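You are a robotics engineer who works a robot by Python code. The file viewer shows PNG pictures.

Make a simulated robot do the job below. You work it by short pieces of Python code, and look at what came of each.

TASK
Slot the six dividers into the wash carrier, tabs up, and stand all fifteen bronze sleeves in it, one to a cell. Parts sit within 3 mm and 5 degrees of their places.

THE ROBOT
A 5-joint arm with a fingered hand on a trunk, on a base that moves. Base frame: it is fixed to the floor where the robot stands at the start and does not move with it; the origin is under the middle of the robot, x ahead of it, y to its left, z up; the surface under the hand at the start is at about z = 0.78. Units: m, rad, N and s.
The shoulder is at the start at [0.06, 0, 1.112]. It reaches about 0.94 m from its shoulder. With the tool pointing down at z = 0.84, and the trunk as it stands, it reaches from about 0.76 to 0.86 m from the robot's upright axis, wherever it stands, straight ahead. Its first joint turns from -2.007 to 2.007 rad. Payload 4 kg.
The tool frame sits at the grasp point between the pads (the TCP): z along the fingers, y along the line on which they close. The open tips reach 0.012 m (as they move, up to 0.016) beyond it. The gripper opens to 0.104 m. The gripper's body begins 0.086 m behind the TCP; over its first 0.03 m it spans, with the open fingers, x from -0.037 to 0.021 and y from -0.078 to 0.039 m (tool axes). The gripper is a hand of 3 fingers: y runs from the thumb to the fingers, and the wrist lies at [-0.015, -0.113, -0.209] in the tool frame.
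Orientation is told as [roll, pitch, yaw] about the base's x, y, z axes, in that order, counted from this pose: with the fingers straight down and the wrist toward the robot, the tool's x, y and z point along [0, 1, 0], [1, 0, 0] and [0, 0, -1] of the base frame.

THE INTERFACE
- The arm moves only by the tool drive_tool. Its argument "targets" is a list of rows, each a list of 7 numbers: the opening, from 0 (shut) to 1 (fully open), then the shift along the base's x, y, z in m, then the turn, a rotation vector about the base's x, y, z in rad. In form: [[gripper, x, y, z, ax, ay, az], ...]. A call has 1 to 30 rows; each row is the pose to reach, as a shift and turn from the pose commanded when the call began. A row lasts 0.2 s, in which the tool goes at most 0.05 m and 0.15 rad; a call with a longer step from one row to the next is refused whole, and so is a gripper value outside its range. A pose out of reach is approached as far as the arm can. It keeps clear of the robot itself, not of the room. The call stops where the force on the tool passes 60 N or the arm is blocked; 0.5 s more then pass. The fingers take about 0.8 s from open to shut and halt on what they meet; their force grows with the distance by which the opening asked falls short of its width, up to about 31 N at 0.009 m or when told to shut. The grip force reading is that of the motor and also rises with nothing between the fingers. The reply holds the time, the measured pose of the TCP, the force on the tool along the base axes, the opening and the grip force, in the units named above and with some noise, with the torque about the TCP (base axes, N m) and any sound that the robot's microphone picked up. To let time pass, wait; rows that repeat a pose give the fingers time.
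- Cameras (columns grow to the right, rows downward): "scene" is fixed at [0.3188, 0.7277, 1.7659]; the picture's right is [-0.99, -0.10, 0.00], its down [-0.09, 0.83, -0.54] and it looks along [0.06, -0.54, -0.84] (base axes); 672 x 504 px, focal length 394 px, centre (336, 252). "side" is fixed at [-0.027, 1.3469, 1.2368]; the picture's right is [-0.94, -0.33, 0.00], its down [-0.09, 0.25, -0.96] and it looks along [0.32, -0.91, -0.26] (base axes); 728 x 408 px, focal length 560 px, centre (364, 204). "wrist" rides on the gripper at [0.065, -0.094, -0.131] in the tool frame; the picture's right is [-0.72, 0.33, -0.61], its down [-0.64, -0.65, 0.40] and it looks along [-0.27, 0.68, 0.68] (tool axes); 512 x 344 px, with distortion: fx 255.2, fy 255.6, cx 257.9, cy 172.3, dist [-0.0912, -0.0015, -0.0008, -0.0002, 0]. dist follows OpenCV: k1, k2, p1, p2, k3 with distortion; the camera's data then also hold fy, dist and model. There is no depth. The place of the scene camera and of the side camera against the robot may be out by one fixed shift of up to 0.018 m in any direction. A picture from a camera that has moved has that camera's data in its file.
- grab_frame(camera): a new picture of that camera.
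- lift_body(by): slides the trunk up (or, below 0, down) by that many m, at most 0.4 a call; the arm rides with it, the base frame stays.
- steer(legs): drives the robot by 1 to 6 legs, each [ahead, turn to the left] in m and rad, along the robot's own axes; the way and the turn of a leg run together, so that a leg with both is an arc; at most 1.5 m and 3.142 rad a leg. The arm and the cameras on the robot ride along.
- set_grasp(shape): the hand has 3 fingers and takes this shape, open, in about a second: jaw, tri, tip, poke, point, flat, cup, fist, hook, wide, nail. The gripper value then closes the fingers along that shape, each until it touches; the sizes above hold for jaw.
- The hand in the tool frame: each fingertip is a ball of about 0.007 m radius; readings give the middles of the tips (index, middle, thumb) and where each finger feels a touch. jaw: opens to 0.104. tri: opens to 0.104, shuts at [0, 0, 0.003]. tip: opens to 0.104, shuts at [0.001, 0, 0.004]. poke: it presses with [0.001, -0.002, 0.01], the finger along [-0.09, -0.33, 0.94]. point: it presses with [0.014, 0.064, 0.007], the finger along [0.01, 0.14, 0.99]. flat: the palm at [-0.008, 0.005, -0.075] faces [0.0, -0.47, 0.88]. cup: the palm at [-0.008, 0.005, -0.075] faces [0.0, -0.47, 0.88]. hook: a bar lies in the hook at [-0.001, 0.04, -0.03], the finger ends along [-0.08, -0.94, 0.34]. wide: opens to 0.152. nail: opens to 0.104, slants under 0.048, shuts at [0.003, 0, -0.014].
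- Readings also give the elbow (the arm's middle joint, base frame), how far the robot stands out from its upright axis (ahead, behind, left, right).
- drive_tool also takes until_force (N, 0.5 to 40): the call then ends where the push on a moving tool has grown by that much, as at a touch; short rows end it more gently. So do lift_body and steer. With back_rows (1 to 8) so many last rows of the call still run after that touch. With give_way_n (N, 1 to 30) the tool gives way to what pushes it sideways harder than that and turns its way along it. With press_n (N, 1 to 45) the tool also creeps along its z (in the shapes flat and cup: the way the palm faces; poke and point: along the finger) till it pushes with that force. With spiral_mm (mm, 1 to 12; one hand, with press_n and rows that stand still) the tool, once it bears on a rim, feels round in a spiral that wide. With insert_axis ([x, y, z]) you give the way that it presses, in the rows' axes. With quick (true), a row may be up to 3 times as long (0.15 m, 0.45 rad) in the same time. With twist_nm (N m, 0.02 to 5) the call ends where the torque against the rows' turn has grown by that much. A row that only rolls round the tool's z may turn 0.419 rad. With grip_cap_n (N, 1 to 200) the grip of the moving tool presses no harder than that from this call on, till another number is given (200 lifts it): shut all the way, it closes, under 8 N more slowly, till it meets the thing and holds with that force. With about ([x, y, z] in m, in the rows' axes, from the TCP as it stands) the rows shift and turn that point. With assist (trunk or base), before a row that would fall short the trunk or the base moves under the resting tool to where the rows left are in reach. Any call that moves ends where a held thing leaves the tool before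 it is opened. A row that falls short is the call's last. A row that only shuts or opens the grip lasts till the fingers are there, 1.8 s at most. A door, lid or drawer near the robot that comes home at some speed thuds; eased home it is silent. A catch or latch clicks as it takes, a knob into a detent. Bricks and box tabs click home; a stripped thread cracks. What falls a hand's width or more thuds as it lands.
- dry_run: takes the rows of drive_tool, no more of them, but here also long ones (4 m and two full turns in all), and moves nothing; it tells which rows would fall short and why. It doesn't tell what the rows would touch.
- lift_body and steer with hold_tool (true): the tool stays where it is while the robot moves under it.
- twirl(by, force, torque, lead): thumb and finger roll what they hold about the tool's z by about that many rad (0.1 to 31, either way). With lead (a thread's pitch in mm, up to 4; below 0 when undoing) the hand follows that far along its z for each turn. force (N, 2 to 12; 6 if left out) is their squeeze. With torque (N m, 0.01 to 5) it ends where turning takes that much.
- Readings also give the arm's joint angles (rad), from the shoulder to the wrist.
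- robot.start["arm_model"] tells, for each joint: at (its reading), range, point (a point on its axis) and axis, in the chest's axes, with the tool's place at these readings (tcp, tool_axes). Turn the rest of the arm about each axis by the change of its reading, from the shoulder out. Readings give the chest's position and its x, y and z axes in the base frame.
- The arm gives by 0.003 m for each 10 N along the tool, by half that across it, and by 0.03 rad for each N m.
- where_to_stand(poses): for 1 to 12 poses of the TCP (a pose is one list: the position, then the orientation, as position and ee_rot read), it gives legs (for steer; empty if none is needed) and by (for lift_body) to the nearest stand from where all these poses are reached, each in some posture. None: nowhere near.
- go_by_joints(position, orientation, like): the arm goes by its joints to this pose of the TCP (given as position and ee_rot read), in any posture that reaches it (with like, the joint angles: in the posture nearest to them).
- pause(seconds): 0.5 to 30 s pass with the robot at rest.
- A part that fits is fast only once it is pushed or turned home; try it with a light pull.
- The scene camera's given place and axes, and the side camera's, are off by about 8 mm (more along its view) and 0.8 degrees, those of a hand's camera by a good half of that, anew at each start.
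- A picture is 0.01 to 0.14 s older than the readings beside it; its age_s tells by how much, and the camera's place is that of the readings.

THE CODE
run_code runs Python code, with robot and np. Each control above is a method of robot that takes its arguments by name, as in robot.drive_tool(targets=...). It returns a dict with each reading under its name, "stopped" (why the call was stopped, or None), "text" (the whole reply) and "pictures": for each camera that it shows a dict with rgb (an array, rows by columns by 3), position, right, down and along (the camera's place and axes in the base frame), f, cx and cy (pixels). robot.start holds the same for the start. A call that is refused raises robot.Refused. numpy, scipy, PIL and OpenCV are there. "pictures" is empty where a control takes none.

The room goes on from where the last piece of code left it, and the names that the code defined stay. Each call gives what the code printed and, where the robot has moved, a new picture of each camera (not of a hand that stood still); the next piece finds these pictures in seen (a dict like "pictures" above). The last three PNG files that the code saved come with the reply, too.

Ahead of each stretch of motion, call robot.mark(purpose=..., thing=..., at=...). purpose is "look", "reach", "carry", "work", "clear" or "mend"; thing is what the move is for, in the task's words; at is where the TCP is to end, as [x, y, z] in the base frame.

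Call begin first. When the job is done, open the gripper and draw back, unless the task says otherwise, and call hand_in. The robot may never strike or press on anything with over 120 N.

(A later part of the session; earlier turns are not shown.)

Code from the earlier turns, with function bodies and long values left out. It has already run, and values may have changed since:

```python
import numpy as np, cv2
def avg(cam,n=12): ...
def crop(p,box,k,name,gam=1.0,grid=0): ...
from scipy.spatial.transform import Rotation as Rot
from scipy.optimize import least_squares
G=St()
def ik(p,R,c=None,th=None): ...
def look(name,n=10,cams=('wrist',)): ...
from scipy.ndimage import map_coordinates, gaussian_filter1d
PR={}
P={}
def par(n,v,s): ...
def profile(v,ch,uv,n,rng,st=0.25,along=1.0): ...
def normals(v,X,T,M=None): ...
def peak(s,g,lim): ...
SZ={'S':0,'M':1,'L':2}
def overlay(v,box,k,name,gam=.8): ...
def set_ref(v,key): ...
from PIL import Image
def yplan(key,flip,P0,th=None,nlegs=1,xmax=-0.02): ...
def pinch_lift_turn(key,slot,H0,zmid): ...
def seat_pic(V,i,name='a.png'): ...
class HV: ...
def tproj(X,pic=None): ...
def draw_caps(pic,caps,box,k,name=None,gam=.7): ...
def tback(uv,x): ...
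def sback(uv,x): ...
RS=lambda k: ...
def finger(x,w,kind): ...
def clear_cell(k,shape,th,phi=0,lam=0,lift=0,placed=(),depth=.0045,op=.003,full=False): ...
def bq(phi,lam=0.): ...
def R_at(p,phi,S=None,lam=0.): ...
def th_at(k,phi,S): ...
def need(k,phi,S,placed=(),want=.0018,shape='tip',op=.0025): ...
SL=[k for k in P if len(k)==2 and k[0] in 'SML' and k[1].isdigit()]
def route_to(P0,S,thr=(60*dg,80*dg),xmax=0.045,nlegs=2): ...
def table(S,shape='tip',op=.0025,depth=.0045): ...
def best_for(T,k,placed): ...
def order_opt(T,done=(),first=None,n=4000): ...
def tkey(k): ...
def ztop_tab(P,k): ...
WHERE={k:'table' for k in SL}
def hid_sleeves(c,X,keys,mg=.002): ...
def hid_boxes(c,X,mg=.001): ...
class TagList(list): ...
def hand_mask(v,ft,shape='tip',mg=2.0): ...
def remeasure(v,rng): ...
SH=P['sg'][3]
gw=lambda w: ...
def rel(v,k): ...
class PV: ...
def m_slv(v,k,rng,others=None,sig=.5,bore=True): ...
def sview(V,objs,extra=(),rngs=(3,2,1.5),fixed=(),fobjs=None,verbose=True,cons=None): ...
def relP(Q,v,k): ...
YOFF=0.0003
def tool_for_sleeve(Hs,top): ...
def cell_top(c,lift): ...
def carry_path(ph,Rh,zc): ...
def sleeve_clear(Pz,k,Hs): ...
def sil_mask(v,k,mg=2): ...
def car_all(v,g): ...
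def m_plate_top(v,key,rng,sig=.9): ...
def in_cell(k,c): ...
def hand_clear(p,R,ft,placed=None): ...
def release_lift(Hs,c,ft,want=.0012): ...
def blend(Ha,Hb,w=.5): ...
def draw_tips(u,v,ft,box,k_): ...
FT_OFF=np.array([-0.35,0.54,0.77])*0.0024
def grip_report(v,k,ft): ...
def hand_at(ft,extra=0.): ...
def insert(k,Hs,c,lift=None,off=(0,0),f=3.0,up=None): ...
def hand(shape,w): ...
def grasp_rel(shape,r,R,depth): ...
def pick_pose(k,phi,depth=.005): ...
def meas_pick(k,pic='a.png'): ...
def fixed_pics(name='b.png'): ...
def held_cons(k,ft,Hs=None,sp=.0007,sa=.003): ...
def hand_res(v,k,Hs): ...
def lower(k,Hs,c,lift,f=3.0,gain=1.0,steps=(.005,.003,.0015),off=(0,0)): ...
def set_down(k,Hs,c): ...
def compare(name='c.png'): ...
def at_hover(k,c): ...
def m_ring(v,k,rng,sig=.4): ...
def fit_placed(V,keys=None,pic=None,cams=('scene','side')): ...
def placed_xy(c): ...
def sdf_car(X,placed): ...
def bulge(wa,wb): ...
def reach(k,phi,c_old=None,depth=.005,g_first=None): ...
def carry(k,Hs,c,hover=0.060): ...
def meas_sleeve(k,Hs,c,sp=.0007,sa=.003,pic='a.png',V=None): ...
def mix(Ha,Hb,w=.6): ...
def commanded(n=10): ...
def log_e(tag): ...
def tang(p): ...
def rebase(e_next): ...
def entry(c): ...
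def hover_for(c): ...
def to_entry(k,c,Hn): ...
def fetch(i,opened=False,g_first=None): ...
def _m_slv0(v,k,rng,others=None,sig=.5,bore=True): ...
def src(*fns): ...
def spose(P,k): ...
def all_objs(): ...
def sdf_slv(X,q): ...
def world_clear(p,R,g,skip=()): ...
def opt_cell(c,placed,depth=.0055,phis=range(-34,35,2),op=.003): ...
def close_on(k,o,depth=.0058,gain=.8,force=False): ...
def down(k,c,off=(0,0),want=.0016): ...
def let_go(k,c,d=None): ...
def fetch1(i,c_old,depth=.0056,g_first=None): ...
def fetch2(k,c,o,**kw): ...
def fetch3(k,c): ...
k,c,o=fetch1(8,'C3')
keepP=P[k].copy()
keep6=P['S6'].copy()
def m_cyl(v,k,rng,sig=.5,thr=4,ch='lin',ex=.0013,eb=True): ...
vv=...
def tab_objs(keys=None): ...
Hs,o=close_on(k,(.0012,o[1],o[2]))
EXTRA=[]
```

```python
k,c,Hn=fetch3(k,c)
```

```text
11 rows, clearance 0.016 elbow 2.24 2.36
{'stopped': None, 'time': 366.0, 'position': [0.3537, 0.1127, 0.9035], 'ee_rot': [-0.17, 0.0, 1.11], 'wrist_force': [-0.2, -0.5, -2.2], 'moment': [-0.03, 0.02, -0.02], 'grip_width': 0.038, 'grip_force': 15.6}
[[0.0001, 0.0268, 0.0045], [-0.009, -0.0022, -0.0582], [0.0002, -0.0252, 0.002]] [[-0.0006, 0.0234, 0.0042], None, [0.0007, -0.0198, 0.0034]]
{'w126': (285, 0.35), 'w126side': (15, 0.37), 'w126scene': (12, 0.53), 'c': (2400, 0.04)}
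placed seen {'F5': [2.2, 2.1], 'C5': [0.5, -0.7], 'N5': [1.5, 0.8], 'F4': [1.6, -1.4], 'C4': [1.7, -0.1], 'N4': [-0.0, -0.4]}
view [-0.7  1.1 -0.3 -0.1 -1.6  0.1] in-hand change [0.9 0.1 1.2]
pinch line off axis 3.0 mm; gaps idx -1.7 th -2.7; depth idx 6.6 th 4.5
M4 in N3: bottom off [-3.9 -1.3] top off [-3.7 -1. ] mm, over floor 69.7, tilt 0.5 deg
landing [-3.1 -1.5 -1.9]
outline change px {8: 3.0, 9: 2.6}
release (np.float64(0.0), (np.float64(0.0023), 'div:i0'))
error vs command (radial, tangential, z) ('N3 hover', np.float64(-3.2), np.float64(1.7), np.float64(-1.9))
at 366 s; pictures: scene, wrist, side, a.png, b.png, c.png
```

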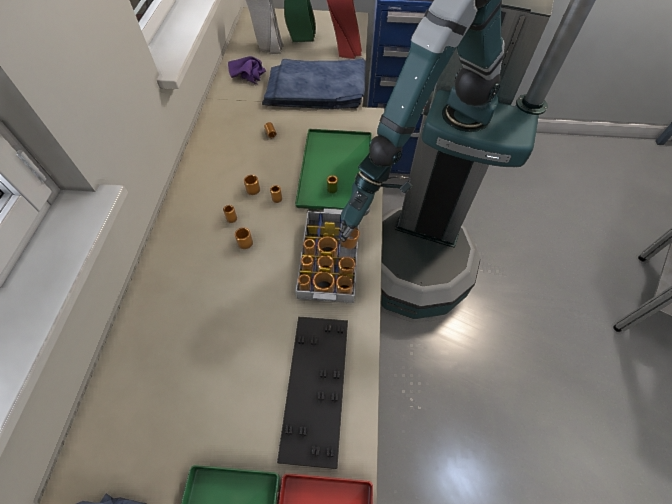

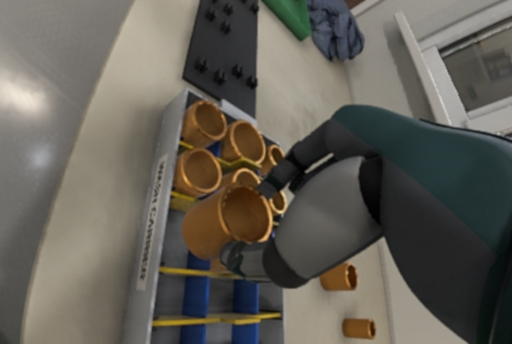

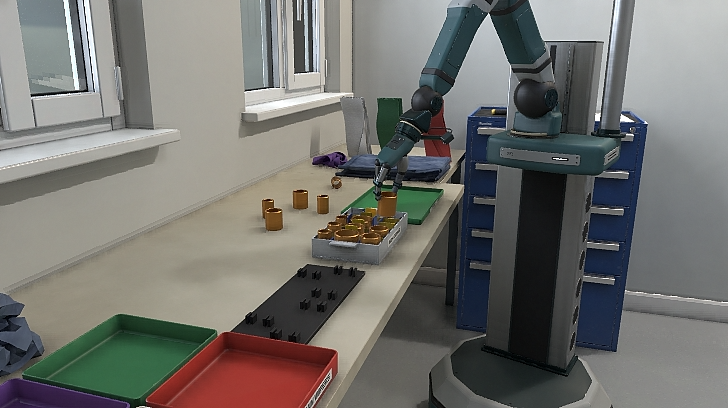

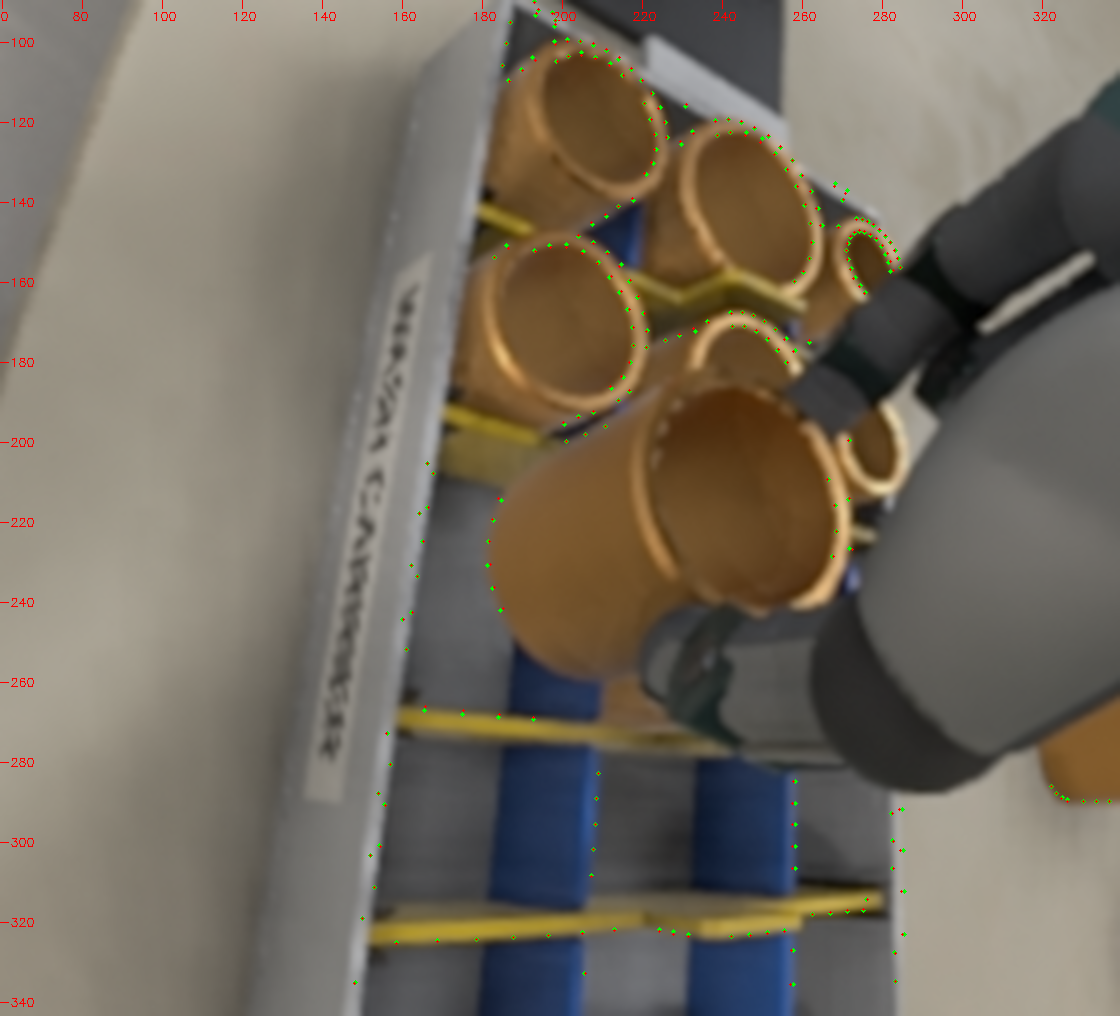

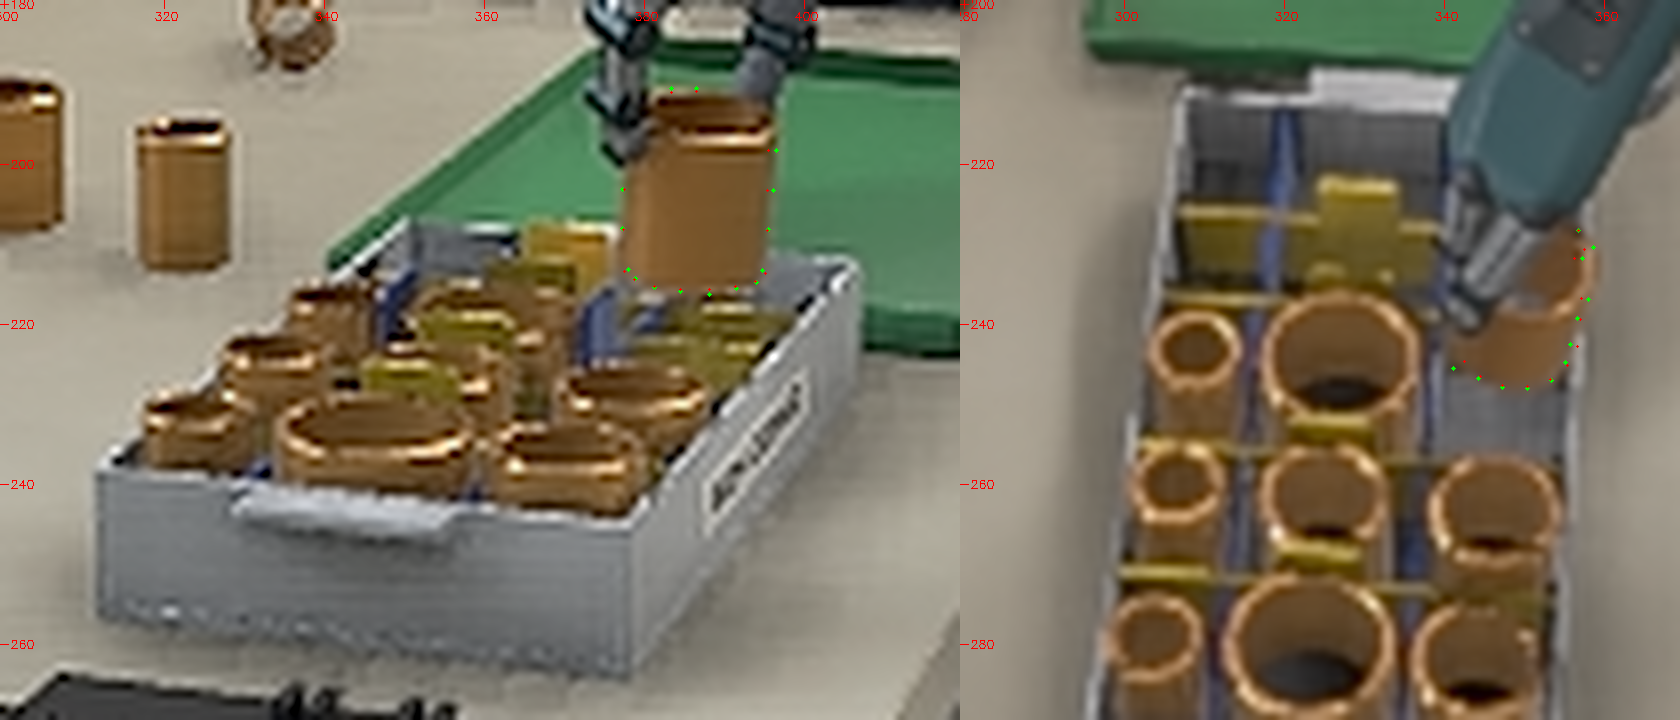

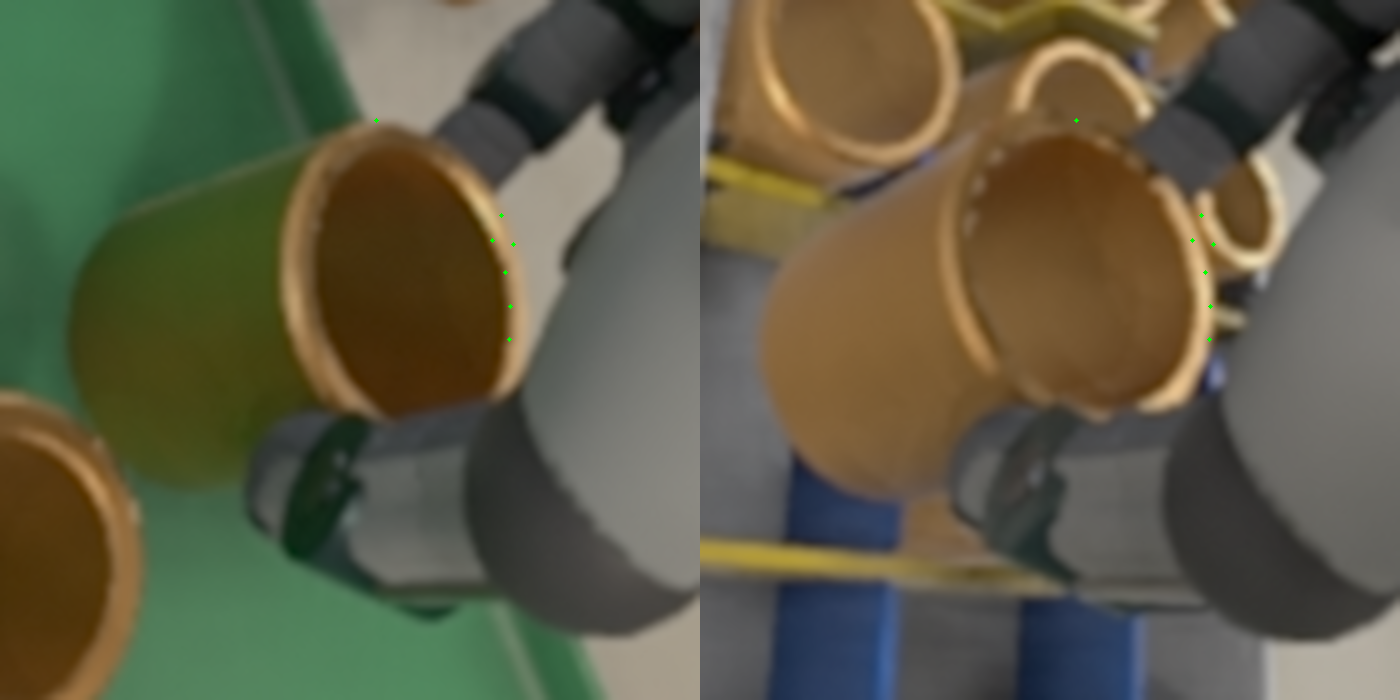

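```python
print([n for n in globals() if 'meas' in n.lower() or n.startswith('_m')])
import dis
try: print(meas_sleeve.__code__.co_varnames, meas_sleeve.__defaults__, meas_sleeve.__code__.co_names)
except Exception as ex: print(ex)
Hs0=G.Hs
for sa in(.02,.06):
    Hn,E=meas_sleeve(k,G.Hs,c,sp=.002,sa=sa); print(sa,Hn,G.Hs)
fixed_pics()
def draw_slv(v,k,box,kk,name=None,ex=.0013):
    a=crop(v.pic,box,kk,None,gam=.7,grid=20); t,R=spose(P,k); A=np.linspace(0,2*np.pi,60); U=np.c_[np.cos(A),np.sin(A),0*A]; z=SZ[k[0]]
    for r_,h in((P['sg'][z],0),(P['sb'][z],0),(P['sg'][z],-SH-ex)):
        for u in v.proj(P,t+(U*r_+[0,0,h])@R.T): cv2.circle(a,tuple(((u-box[:2]+.5)*kk).astype(int).tolist()),1,(0,255,255),-1)
    if name: Image.fromarray(a).save(name)
    return a
draw_slv(G.v,k,(165,165,295,275),9,'c.png');
```

```text
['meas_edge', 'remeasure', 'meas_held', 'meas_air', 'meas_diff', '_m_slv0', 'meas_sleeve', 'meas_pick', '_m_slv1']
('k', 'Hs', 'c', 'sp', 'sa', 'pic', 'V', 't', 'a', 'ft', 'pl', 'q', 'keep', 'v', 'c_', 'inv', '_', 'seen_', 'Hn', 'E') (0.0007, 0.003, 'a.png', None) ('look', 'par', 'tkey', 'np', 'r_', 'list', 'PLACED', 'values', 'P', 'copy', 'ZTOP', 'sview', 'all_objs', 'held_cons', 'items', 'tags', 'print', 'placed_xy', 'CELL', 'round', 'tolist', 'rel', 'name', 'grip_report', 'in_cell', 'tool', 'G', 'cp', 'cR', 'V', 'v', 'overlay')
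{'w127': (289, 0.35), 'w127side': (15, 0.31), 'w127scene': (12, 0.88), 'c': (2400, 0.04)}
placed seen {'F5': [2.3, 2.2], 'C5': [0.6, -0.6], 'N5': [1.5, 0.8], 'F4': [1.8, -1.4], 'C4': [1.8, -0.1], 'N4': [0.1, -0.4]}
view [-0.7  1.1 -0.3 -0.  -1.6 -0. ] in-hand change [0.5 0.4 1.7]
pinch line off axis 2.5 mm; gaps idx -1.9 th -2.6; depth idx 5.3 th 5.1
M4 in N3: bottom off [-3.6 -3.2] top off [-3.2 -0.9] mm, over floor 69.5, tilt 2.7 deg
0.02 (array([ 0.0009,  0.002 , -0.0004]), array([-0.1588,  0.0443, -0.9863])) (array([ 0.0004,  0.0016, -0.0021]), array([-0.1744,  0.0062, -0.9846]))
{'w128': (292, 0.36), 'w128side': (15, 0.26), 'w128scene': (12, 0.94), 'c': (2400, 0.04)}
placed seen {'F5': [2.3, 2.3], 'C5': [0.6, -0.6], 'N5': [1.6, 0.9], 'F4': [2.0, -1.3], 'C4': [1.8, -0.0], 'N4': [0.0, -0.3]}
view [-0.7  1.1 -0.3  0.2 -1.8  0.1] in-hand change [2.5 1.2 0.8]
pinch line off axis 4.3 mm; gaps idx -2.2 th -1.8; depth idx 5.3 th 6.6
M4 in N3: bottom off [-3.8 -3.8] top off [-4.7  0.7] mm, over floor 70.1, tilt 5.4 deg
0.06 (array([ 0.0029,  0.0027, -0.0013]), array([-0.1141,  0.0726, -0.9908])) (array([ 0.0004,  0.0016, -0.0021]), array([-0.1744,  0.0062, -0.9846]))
at 366 s; pictures: a.png, b.png, c.png
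```

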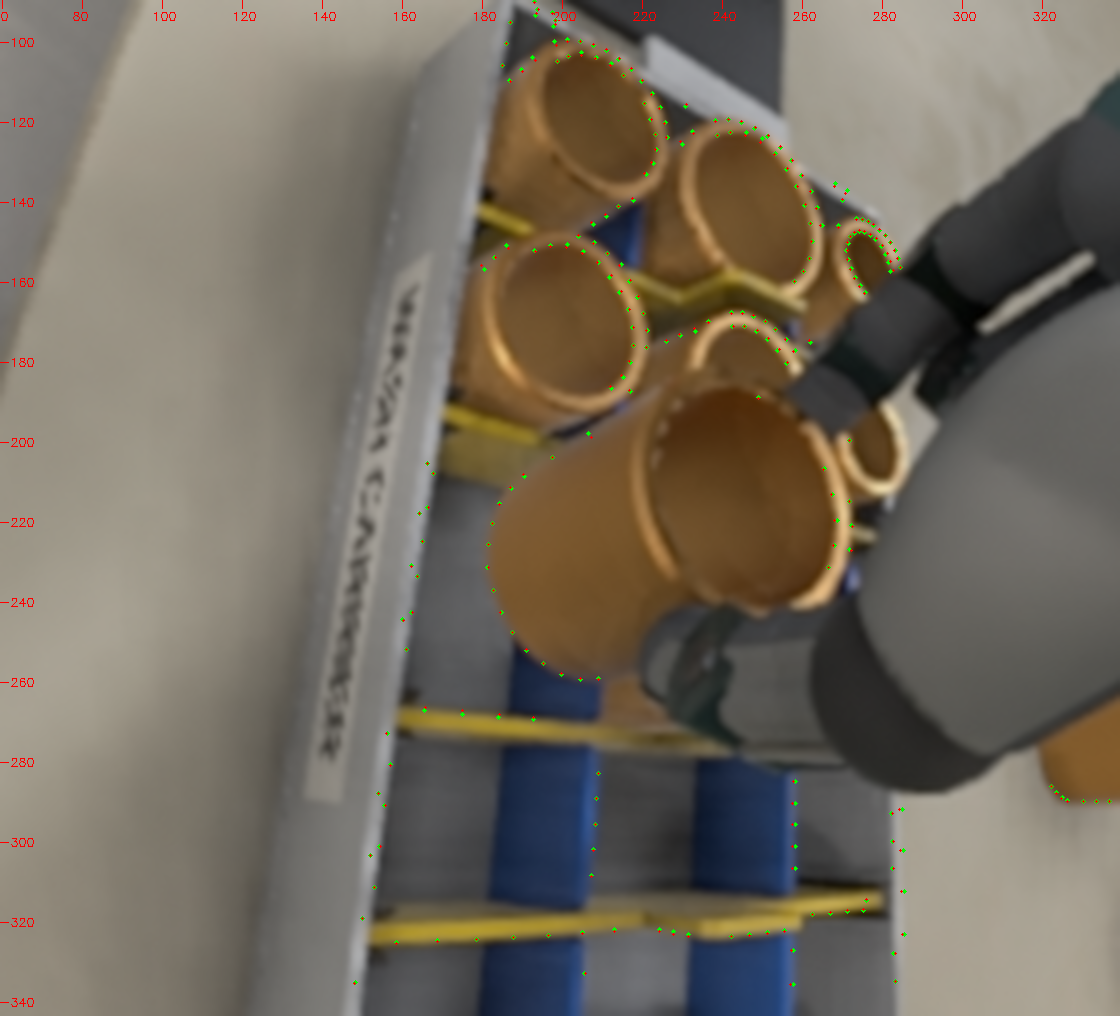

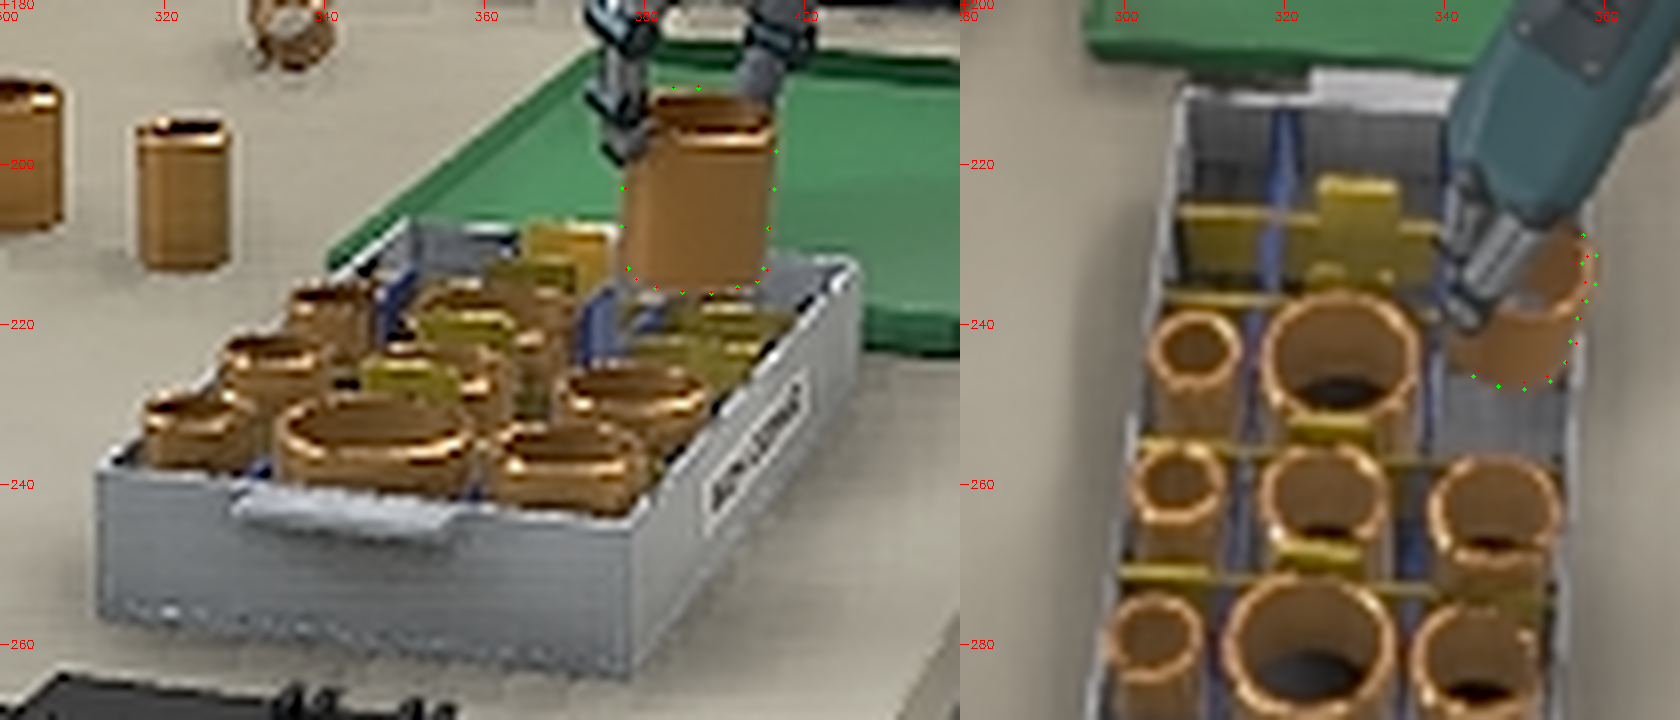

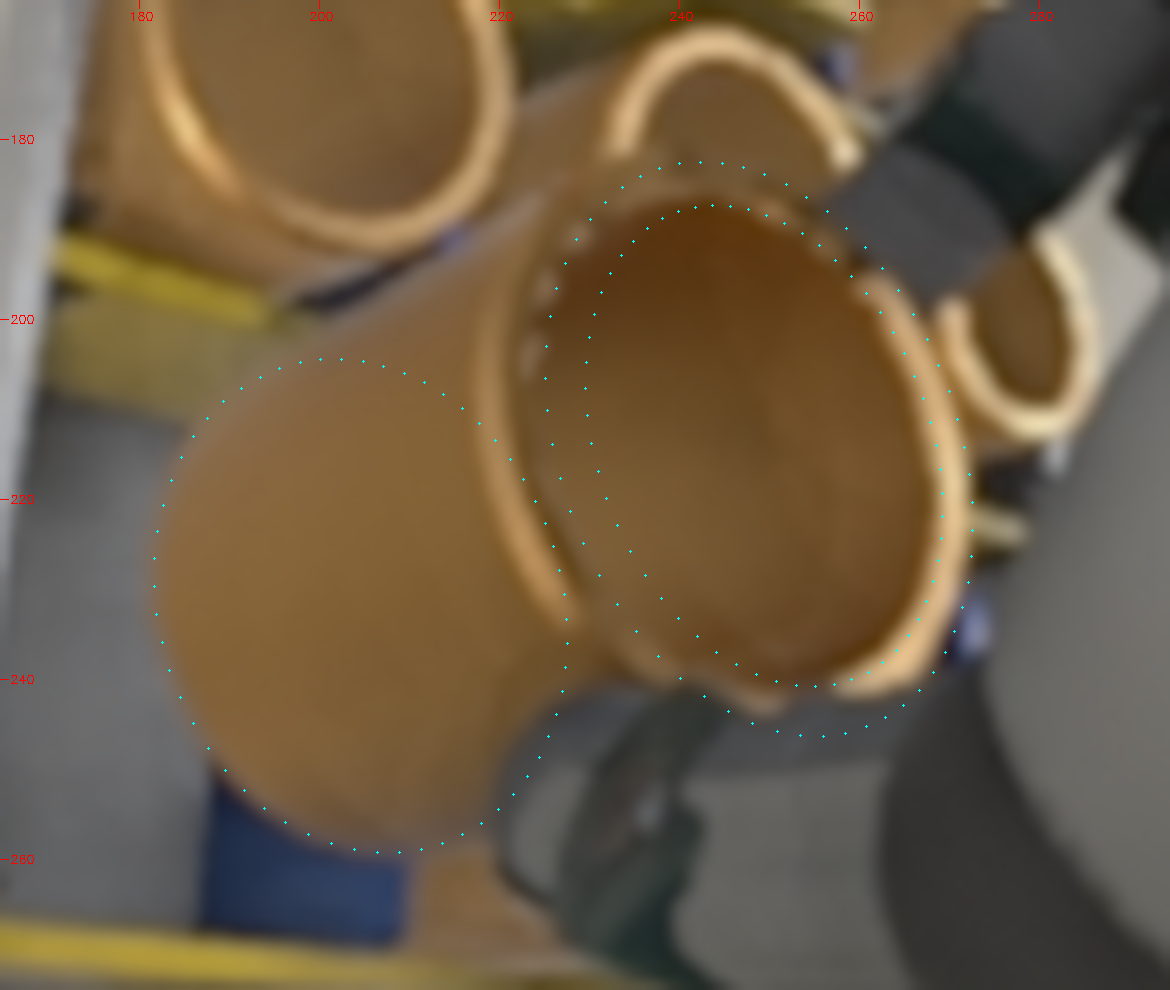

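```python
V=look('tilt',24,('wrist','side','scene')); 
for cc in('side','scene'): V[cc]=avg(cc,16)
a=crop(V['wrist'],(170,170,290,270),10,None,gam=.9,grid=10); 
def stretch(a,lo=2,hi=99.5):
    l,h=np.percentile(a,[lo,hi]); return (np.clip((a-l)/(h-l),0,1)*255).astype(np.uint8)
Image.fromarray(stretch(a.astype(float))).save('a.png')
Image.fromarray(np.hstack([crop(V['side'],(365,175,410,225),18,None,grid=10),crop(V['scene'],(330,212,368,262),18,None,grid=10)])).save('b.png')
crop(G.vp.pic,(170,170,290,270),10,'c.png',gam=.8,grid=10);
```

```text
at 366 s; pictures: a.png, b.png, c.png
```

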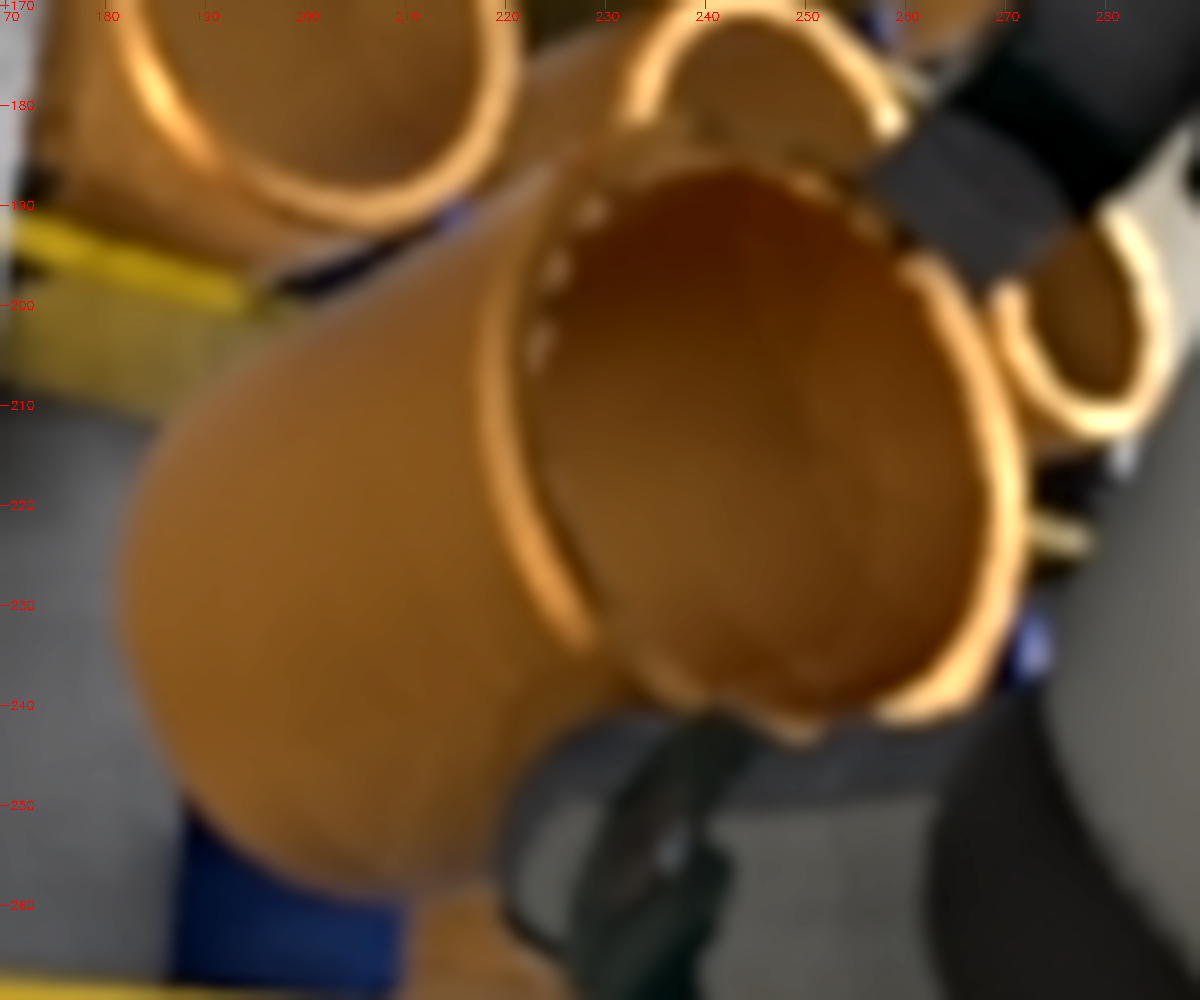

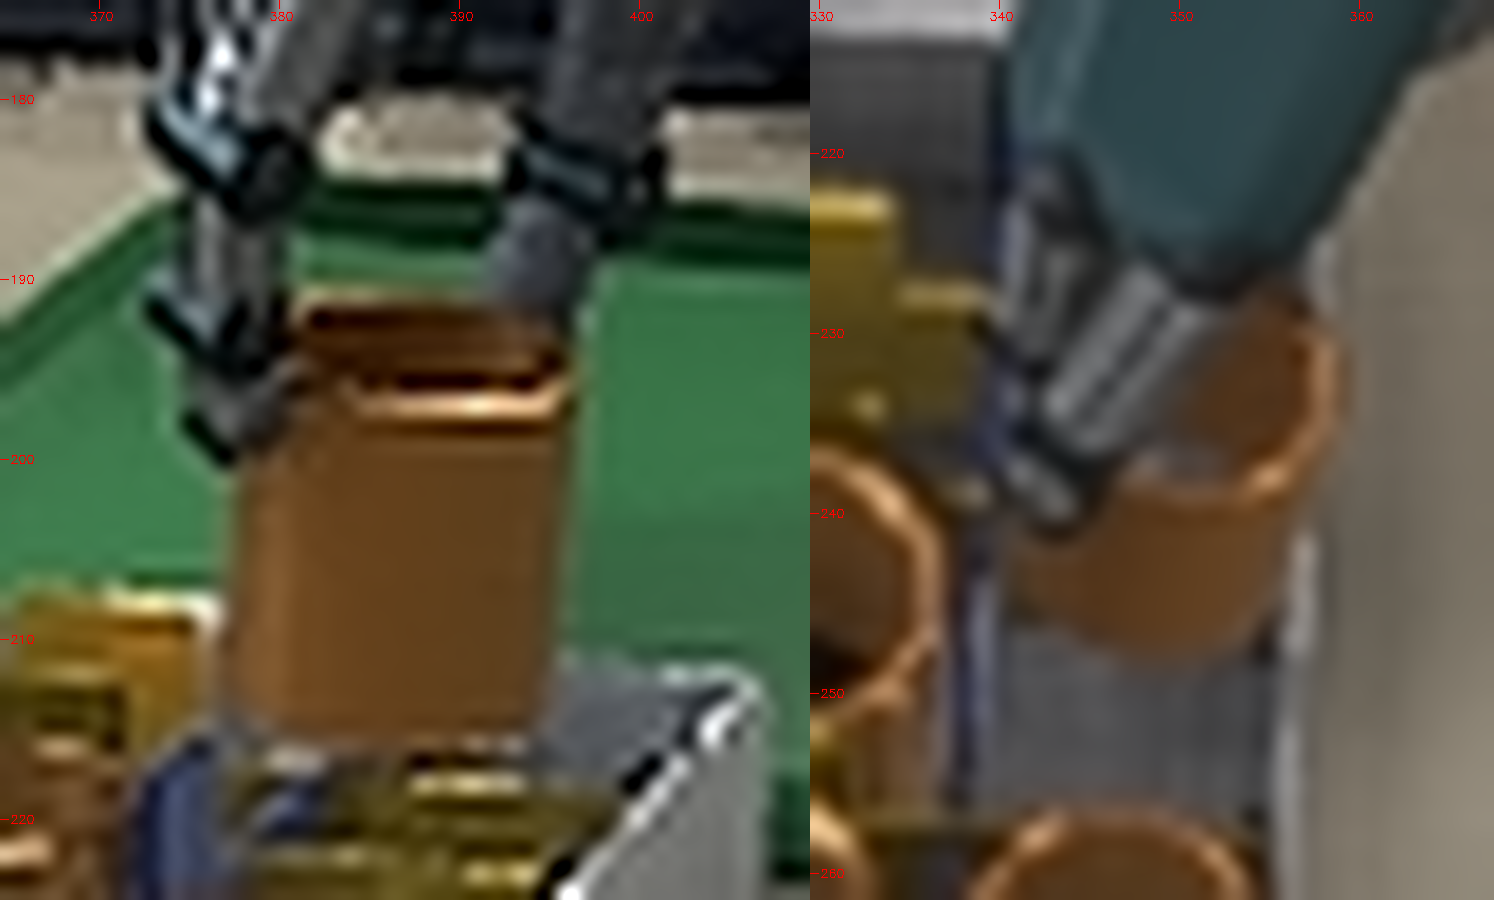

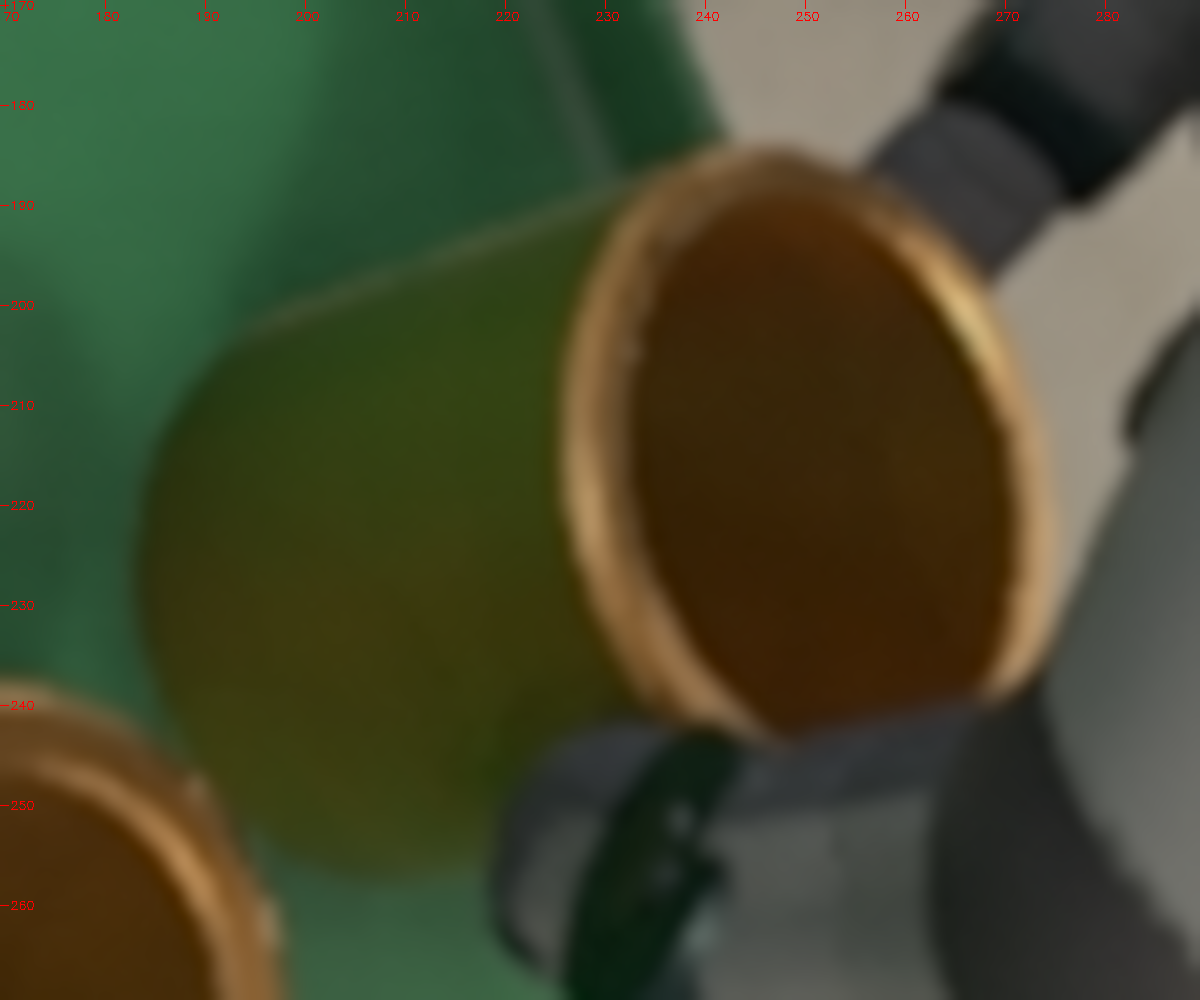

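```python
def trace_fit(k,T,Hs,org=(170,170),z=10,ft=None,ex=.0013,sy=.0007):
    s_=SZ[k[0]]; ro,ri=P['sg'][s_],P['sb'][s_]; A=np.linspace(0,2*np.pi,360,endpoint=False); T={a:np.array(b,float)/z-.5+org for a,b in T.items()}
    def pose(x):
        a=np.array([x[3],x[4],0.]); a[2]=-np.sqrt(1-a@a); u=np.cross([0,1.,0],a); u/=np.linalg.norm(u); return x[:3],a,u,np.cross(a,u)
    def curve(uv,pts):
        d=pts[:,None]-uv[None]; i=np.linalg.norm(d,axis=2).argmin(1); t=uv[(i+1)%len(uv)]-uv[i-1]; t/=np.linalg.norm(t,axis=1)[:,None]; dd=pts-uv[i]; return dd[:,0]*t[:,1]-dd[:,1]*t[:,0]
    def res(x):
        c_,a,u,w=pose(x); U=np.outer(np.cos(A),u)+np.outer(np.sin(A),w); o=[]
        for key,r_,h in(('out',ro,0),('in',ri,0),('bot',ro,-SH-ex)):
            if key in T: o.append(curve(tproj(c_+U*r_+a*h)[0],T[key])/.6)
        if 'side' in T:
            hull=cv2.convexHull(np.vstack([tproj(c_+U*ro)[0],tproj(c_+U*ro-a*(SH+ex))[0]]).astype(np.float32)*100); o.append([cv2.pointPolygonTest(hull,tuple(map(float,p*100)),True)/100/.6 for p in T['side']])
        if ft is not None:
            f=np.array(ft)+FT_OFF; m=(f[0]+f[2])/2; X=c_+a*((m-c_)@a); o.append([(X[1]-m[1]-YOFF)/sy])
        return np.concatenate(o)
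    s=least_squares(res,np.r_[Hs[0],Hs[1][:2]],x_scale=[1e-3]*3+[.02]*2,diff_step=None,jac=lambda x:np.array([(res(x+d)-res(x-d))/2/d.sum() for d in np.diag([1e-4]*3+[2e-3]*2)]).T)
    sd_=np.sqrt(np.diag(np.linalg.inv(s.jac.T@s.jac))); c_,a,_,_=pose(s.x); print('top',(c_*1000).round(1),'axis',a.round(3),'sd',(sd_*1000).round(1),'rms',np.sqrt((s.fun**2).mean()).round(2)); return c_,a
Tb=dict(out=[(562,440),(572,330),(600,240),(575,560),(610,660),(1057,520),(1045,420),(1000,290),(780,145),(1045,640)],**{'in':[(632,420),(645,310),(690,235),(780,195),(870,225),(950,310),(1005,430),(1015,540),(1000,660),(640,560),(680,660),(740,725)]},bot=[(135,570),(165,430),(220,355),(160,720),(260,840),(380,880)],side=[(300,310),(450,250),(620,180)])
Ta=dict(out=[(476,400),(490,500),(520,570),(560,630),(483,300),(1028,500),(1010,380),(975,305),(1015,620),(975,700)],**{'in':[(552,360),(572,280),(610,220),(660,185),(720,168),(790,190),(850,225),(905,280),(955,360),(985,470),(980,580),(945,660),(880,702),(800,722),(700,682),(640,630),(575,520),(548,440)]},bot=[(117,580),(135,480),(180,420),(130,680),(165,770),(215,840),(300,888),(380,900)],side=[(270,330),(400,260),(540,175)])
print(G.Hs); ft=G.r['fingertips']
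Hb=trace_fit(k,Tb,G.Hs,ft=ft); Ha=trace_fit(k,Ta,G.Hs,ft=ft); print('swing deg',np.degrees(np.arccos(Hb[1]@Ha[1])))
```

```text
(array([ 0.0004,  0.0016, -0.0021]), array([-0.1744,  0.0062, -0.9846]))
top [ 2.3 -0.9 -4.7] axis [-0.152 -0.023 -0.988] sd [0.2 0.3 0.4 5.1 5.6] rms 1.44
top [ 6.4 -1.1 -4.1] axis [-0.047  0.006 -0.999] sd [0.2 0.3 0.4 5.  4.9] rms 1.48
swing deg 6.272188091393574
at 366 s; pictures: none, as the robot has not moved
```

```python
a=G.Hs[1]+(Ha[1]-Hb[1])*[1,.5,1]; a/=np.linalg.norm(a); Hp=(G.Hs[0]+(Ha[0]-Hb[0]),a); print(Hp)
Hn,E=meas_sleeve(k,Hp,c,sp=.001,sa=.012); print(Hn); fixed_pics(); draw_slv(G.v,k,(165,165,295,275),9,'c.png')
for l in(.0015,.003,.005,.007):
    p_,R_=tool_for_sleeve(Hn,cell_top(c,l)); print(l,hand_clear(p_,R_,G.r['fingertips']),((p_-G.cp)*1000).round(1),Rot.from_matrix(R_@G.cR.T).as_rotvec().round(3),ik(p_,R_)[0])
```

```text
(array([ 0.0046,  0.0014, -0.0014]), array([-0.0695,  0.0206, -0.9974]))
{'w129': (295, 0.36), 'w129side': (16, 0.3), 'w129scene': (15, 0.82), 'c': (2400, 0.01)}
placed seen {'F5': [2.4, 2.1], 'C5': [0.7, -0.7], 'N5': [1.6, 0.8], 'F4': [2.0, -1.4], 'C4': [1.8, -0.1], 'N4': [-0.0, -0.3]}
view [-0.7  1.1 -0.3  0.2 -1.7 -0.3] in-hand change [ 0.1  0.6 -0.2]
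pinch line off axis 5.8 mm; gaps idx -1.3 th -2.1; depth idx 6.4 th 6.3
M4 in N3: bottom off [-3.2 -3.4] top off [-6.6  0.9] mm, over floor 70.3, tilt 6.5 deg
(array([ 0.0047,  0.002 , -0.0017]), array([-0.0696,  0.0444, -0.9966]))
0.0015 (np.float64(-0.0025), 'tab:i0') [  5.9  -1.1 -69. ] [ 0.092  0.066 -0.157] [ 0.4504  0.6128  2.239  -0.4034 -0.1092]
0.003 (np.float64(-0.0025), 'tab:i0') [  5.9  -1.1 -67.5] [ 0.092  0.066 -0.157] [ 0.4504  0.6083  2.2399 -0.3999 -0.1092]
0.005 (np.float64(-0.0025), 'tab:i0') [  5.9  -1.1 -65.5] [ 0.092  0.066 -0.157] [ 0.4504  0.6023  2.2412 -0.3952 -0.1092]
0.007 (np.float64(-0.0025), 'tab:i0') [  5.9  -1.1 -63.5] [ 0.092  0.066 -0.157] [ 0.4504  0.5963  2.2425 -0.3905 -0.1092]
at 366 s; pictures: a.png, b.png, c.png
```

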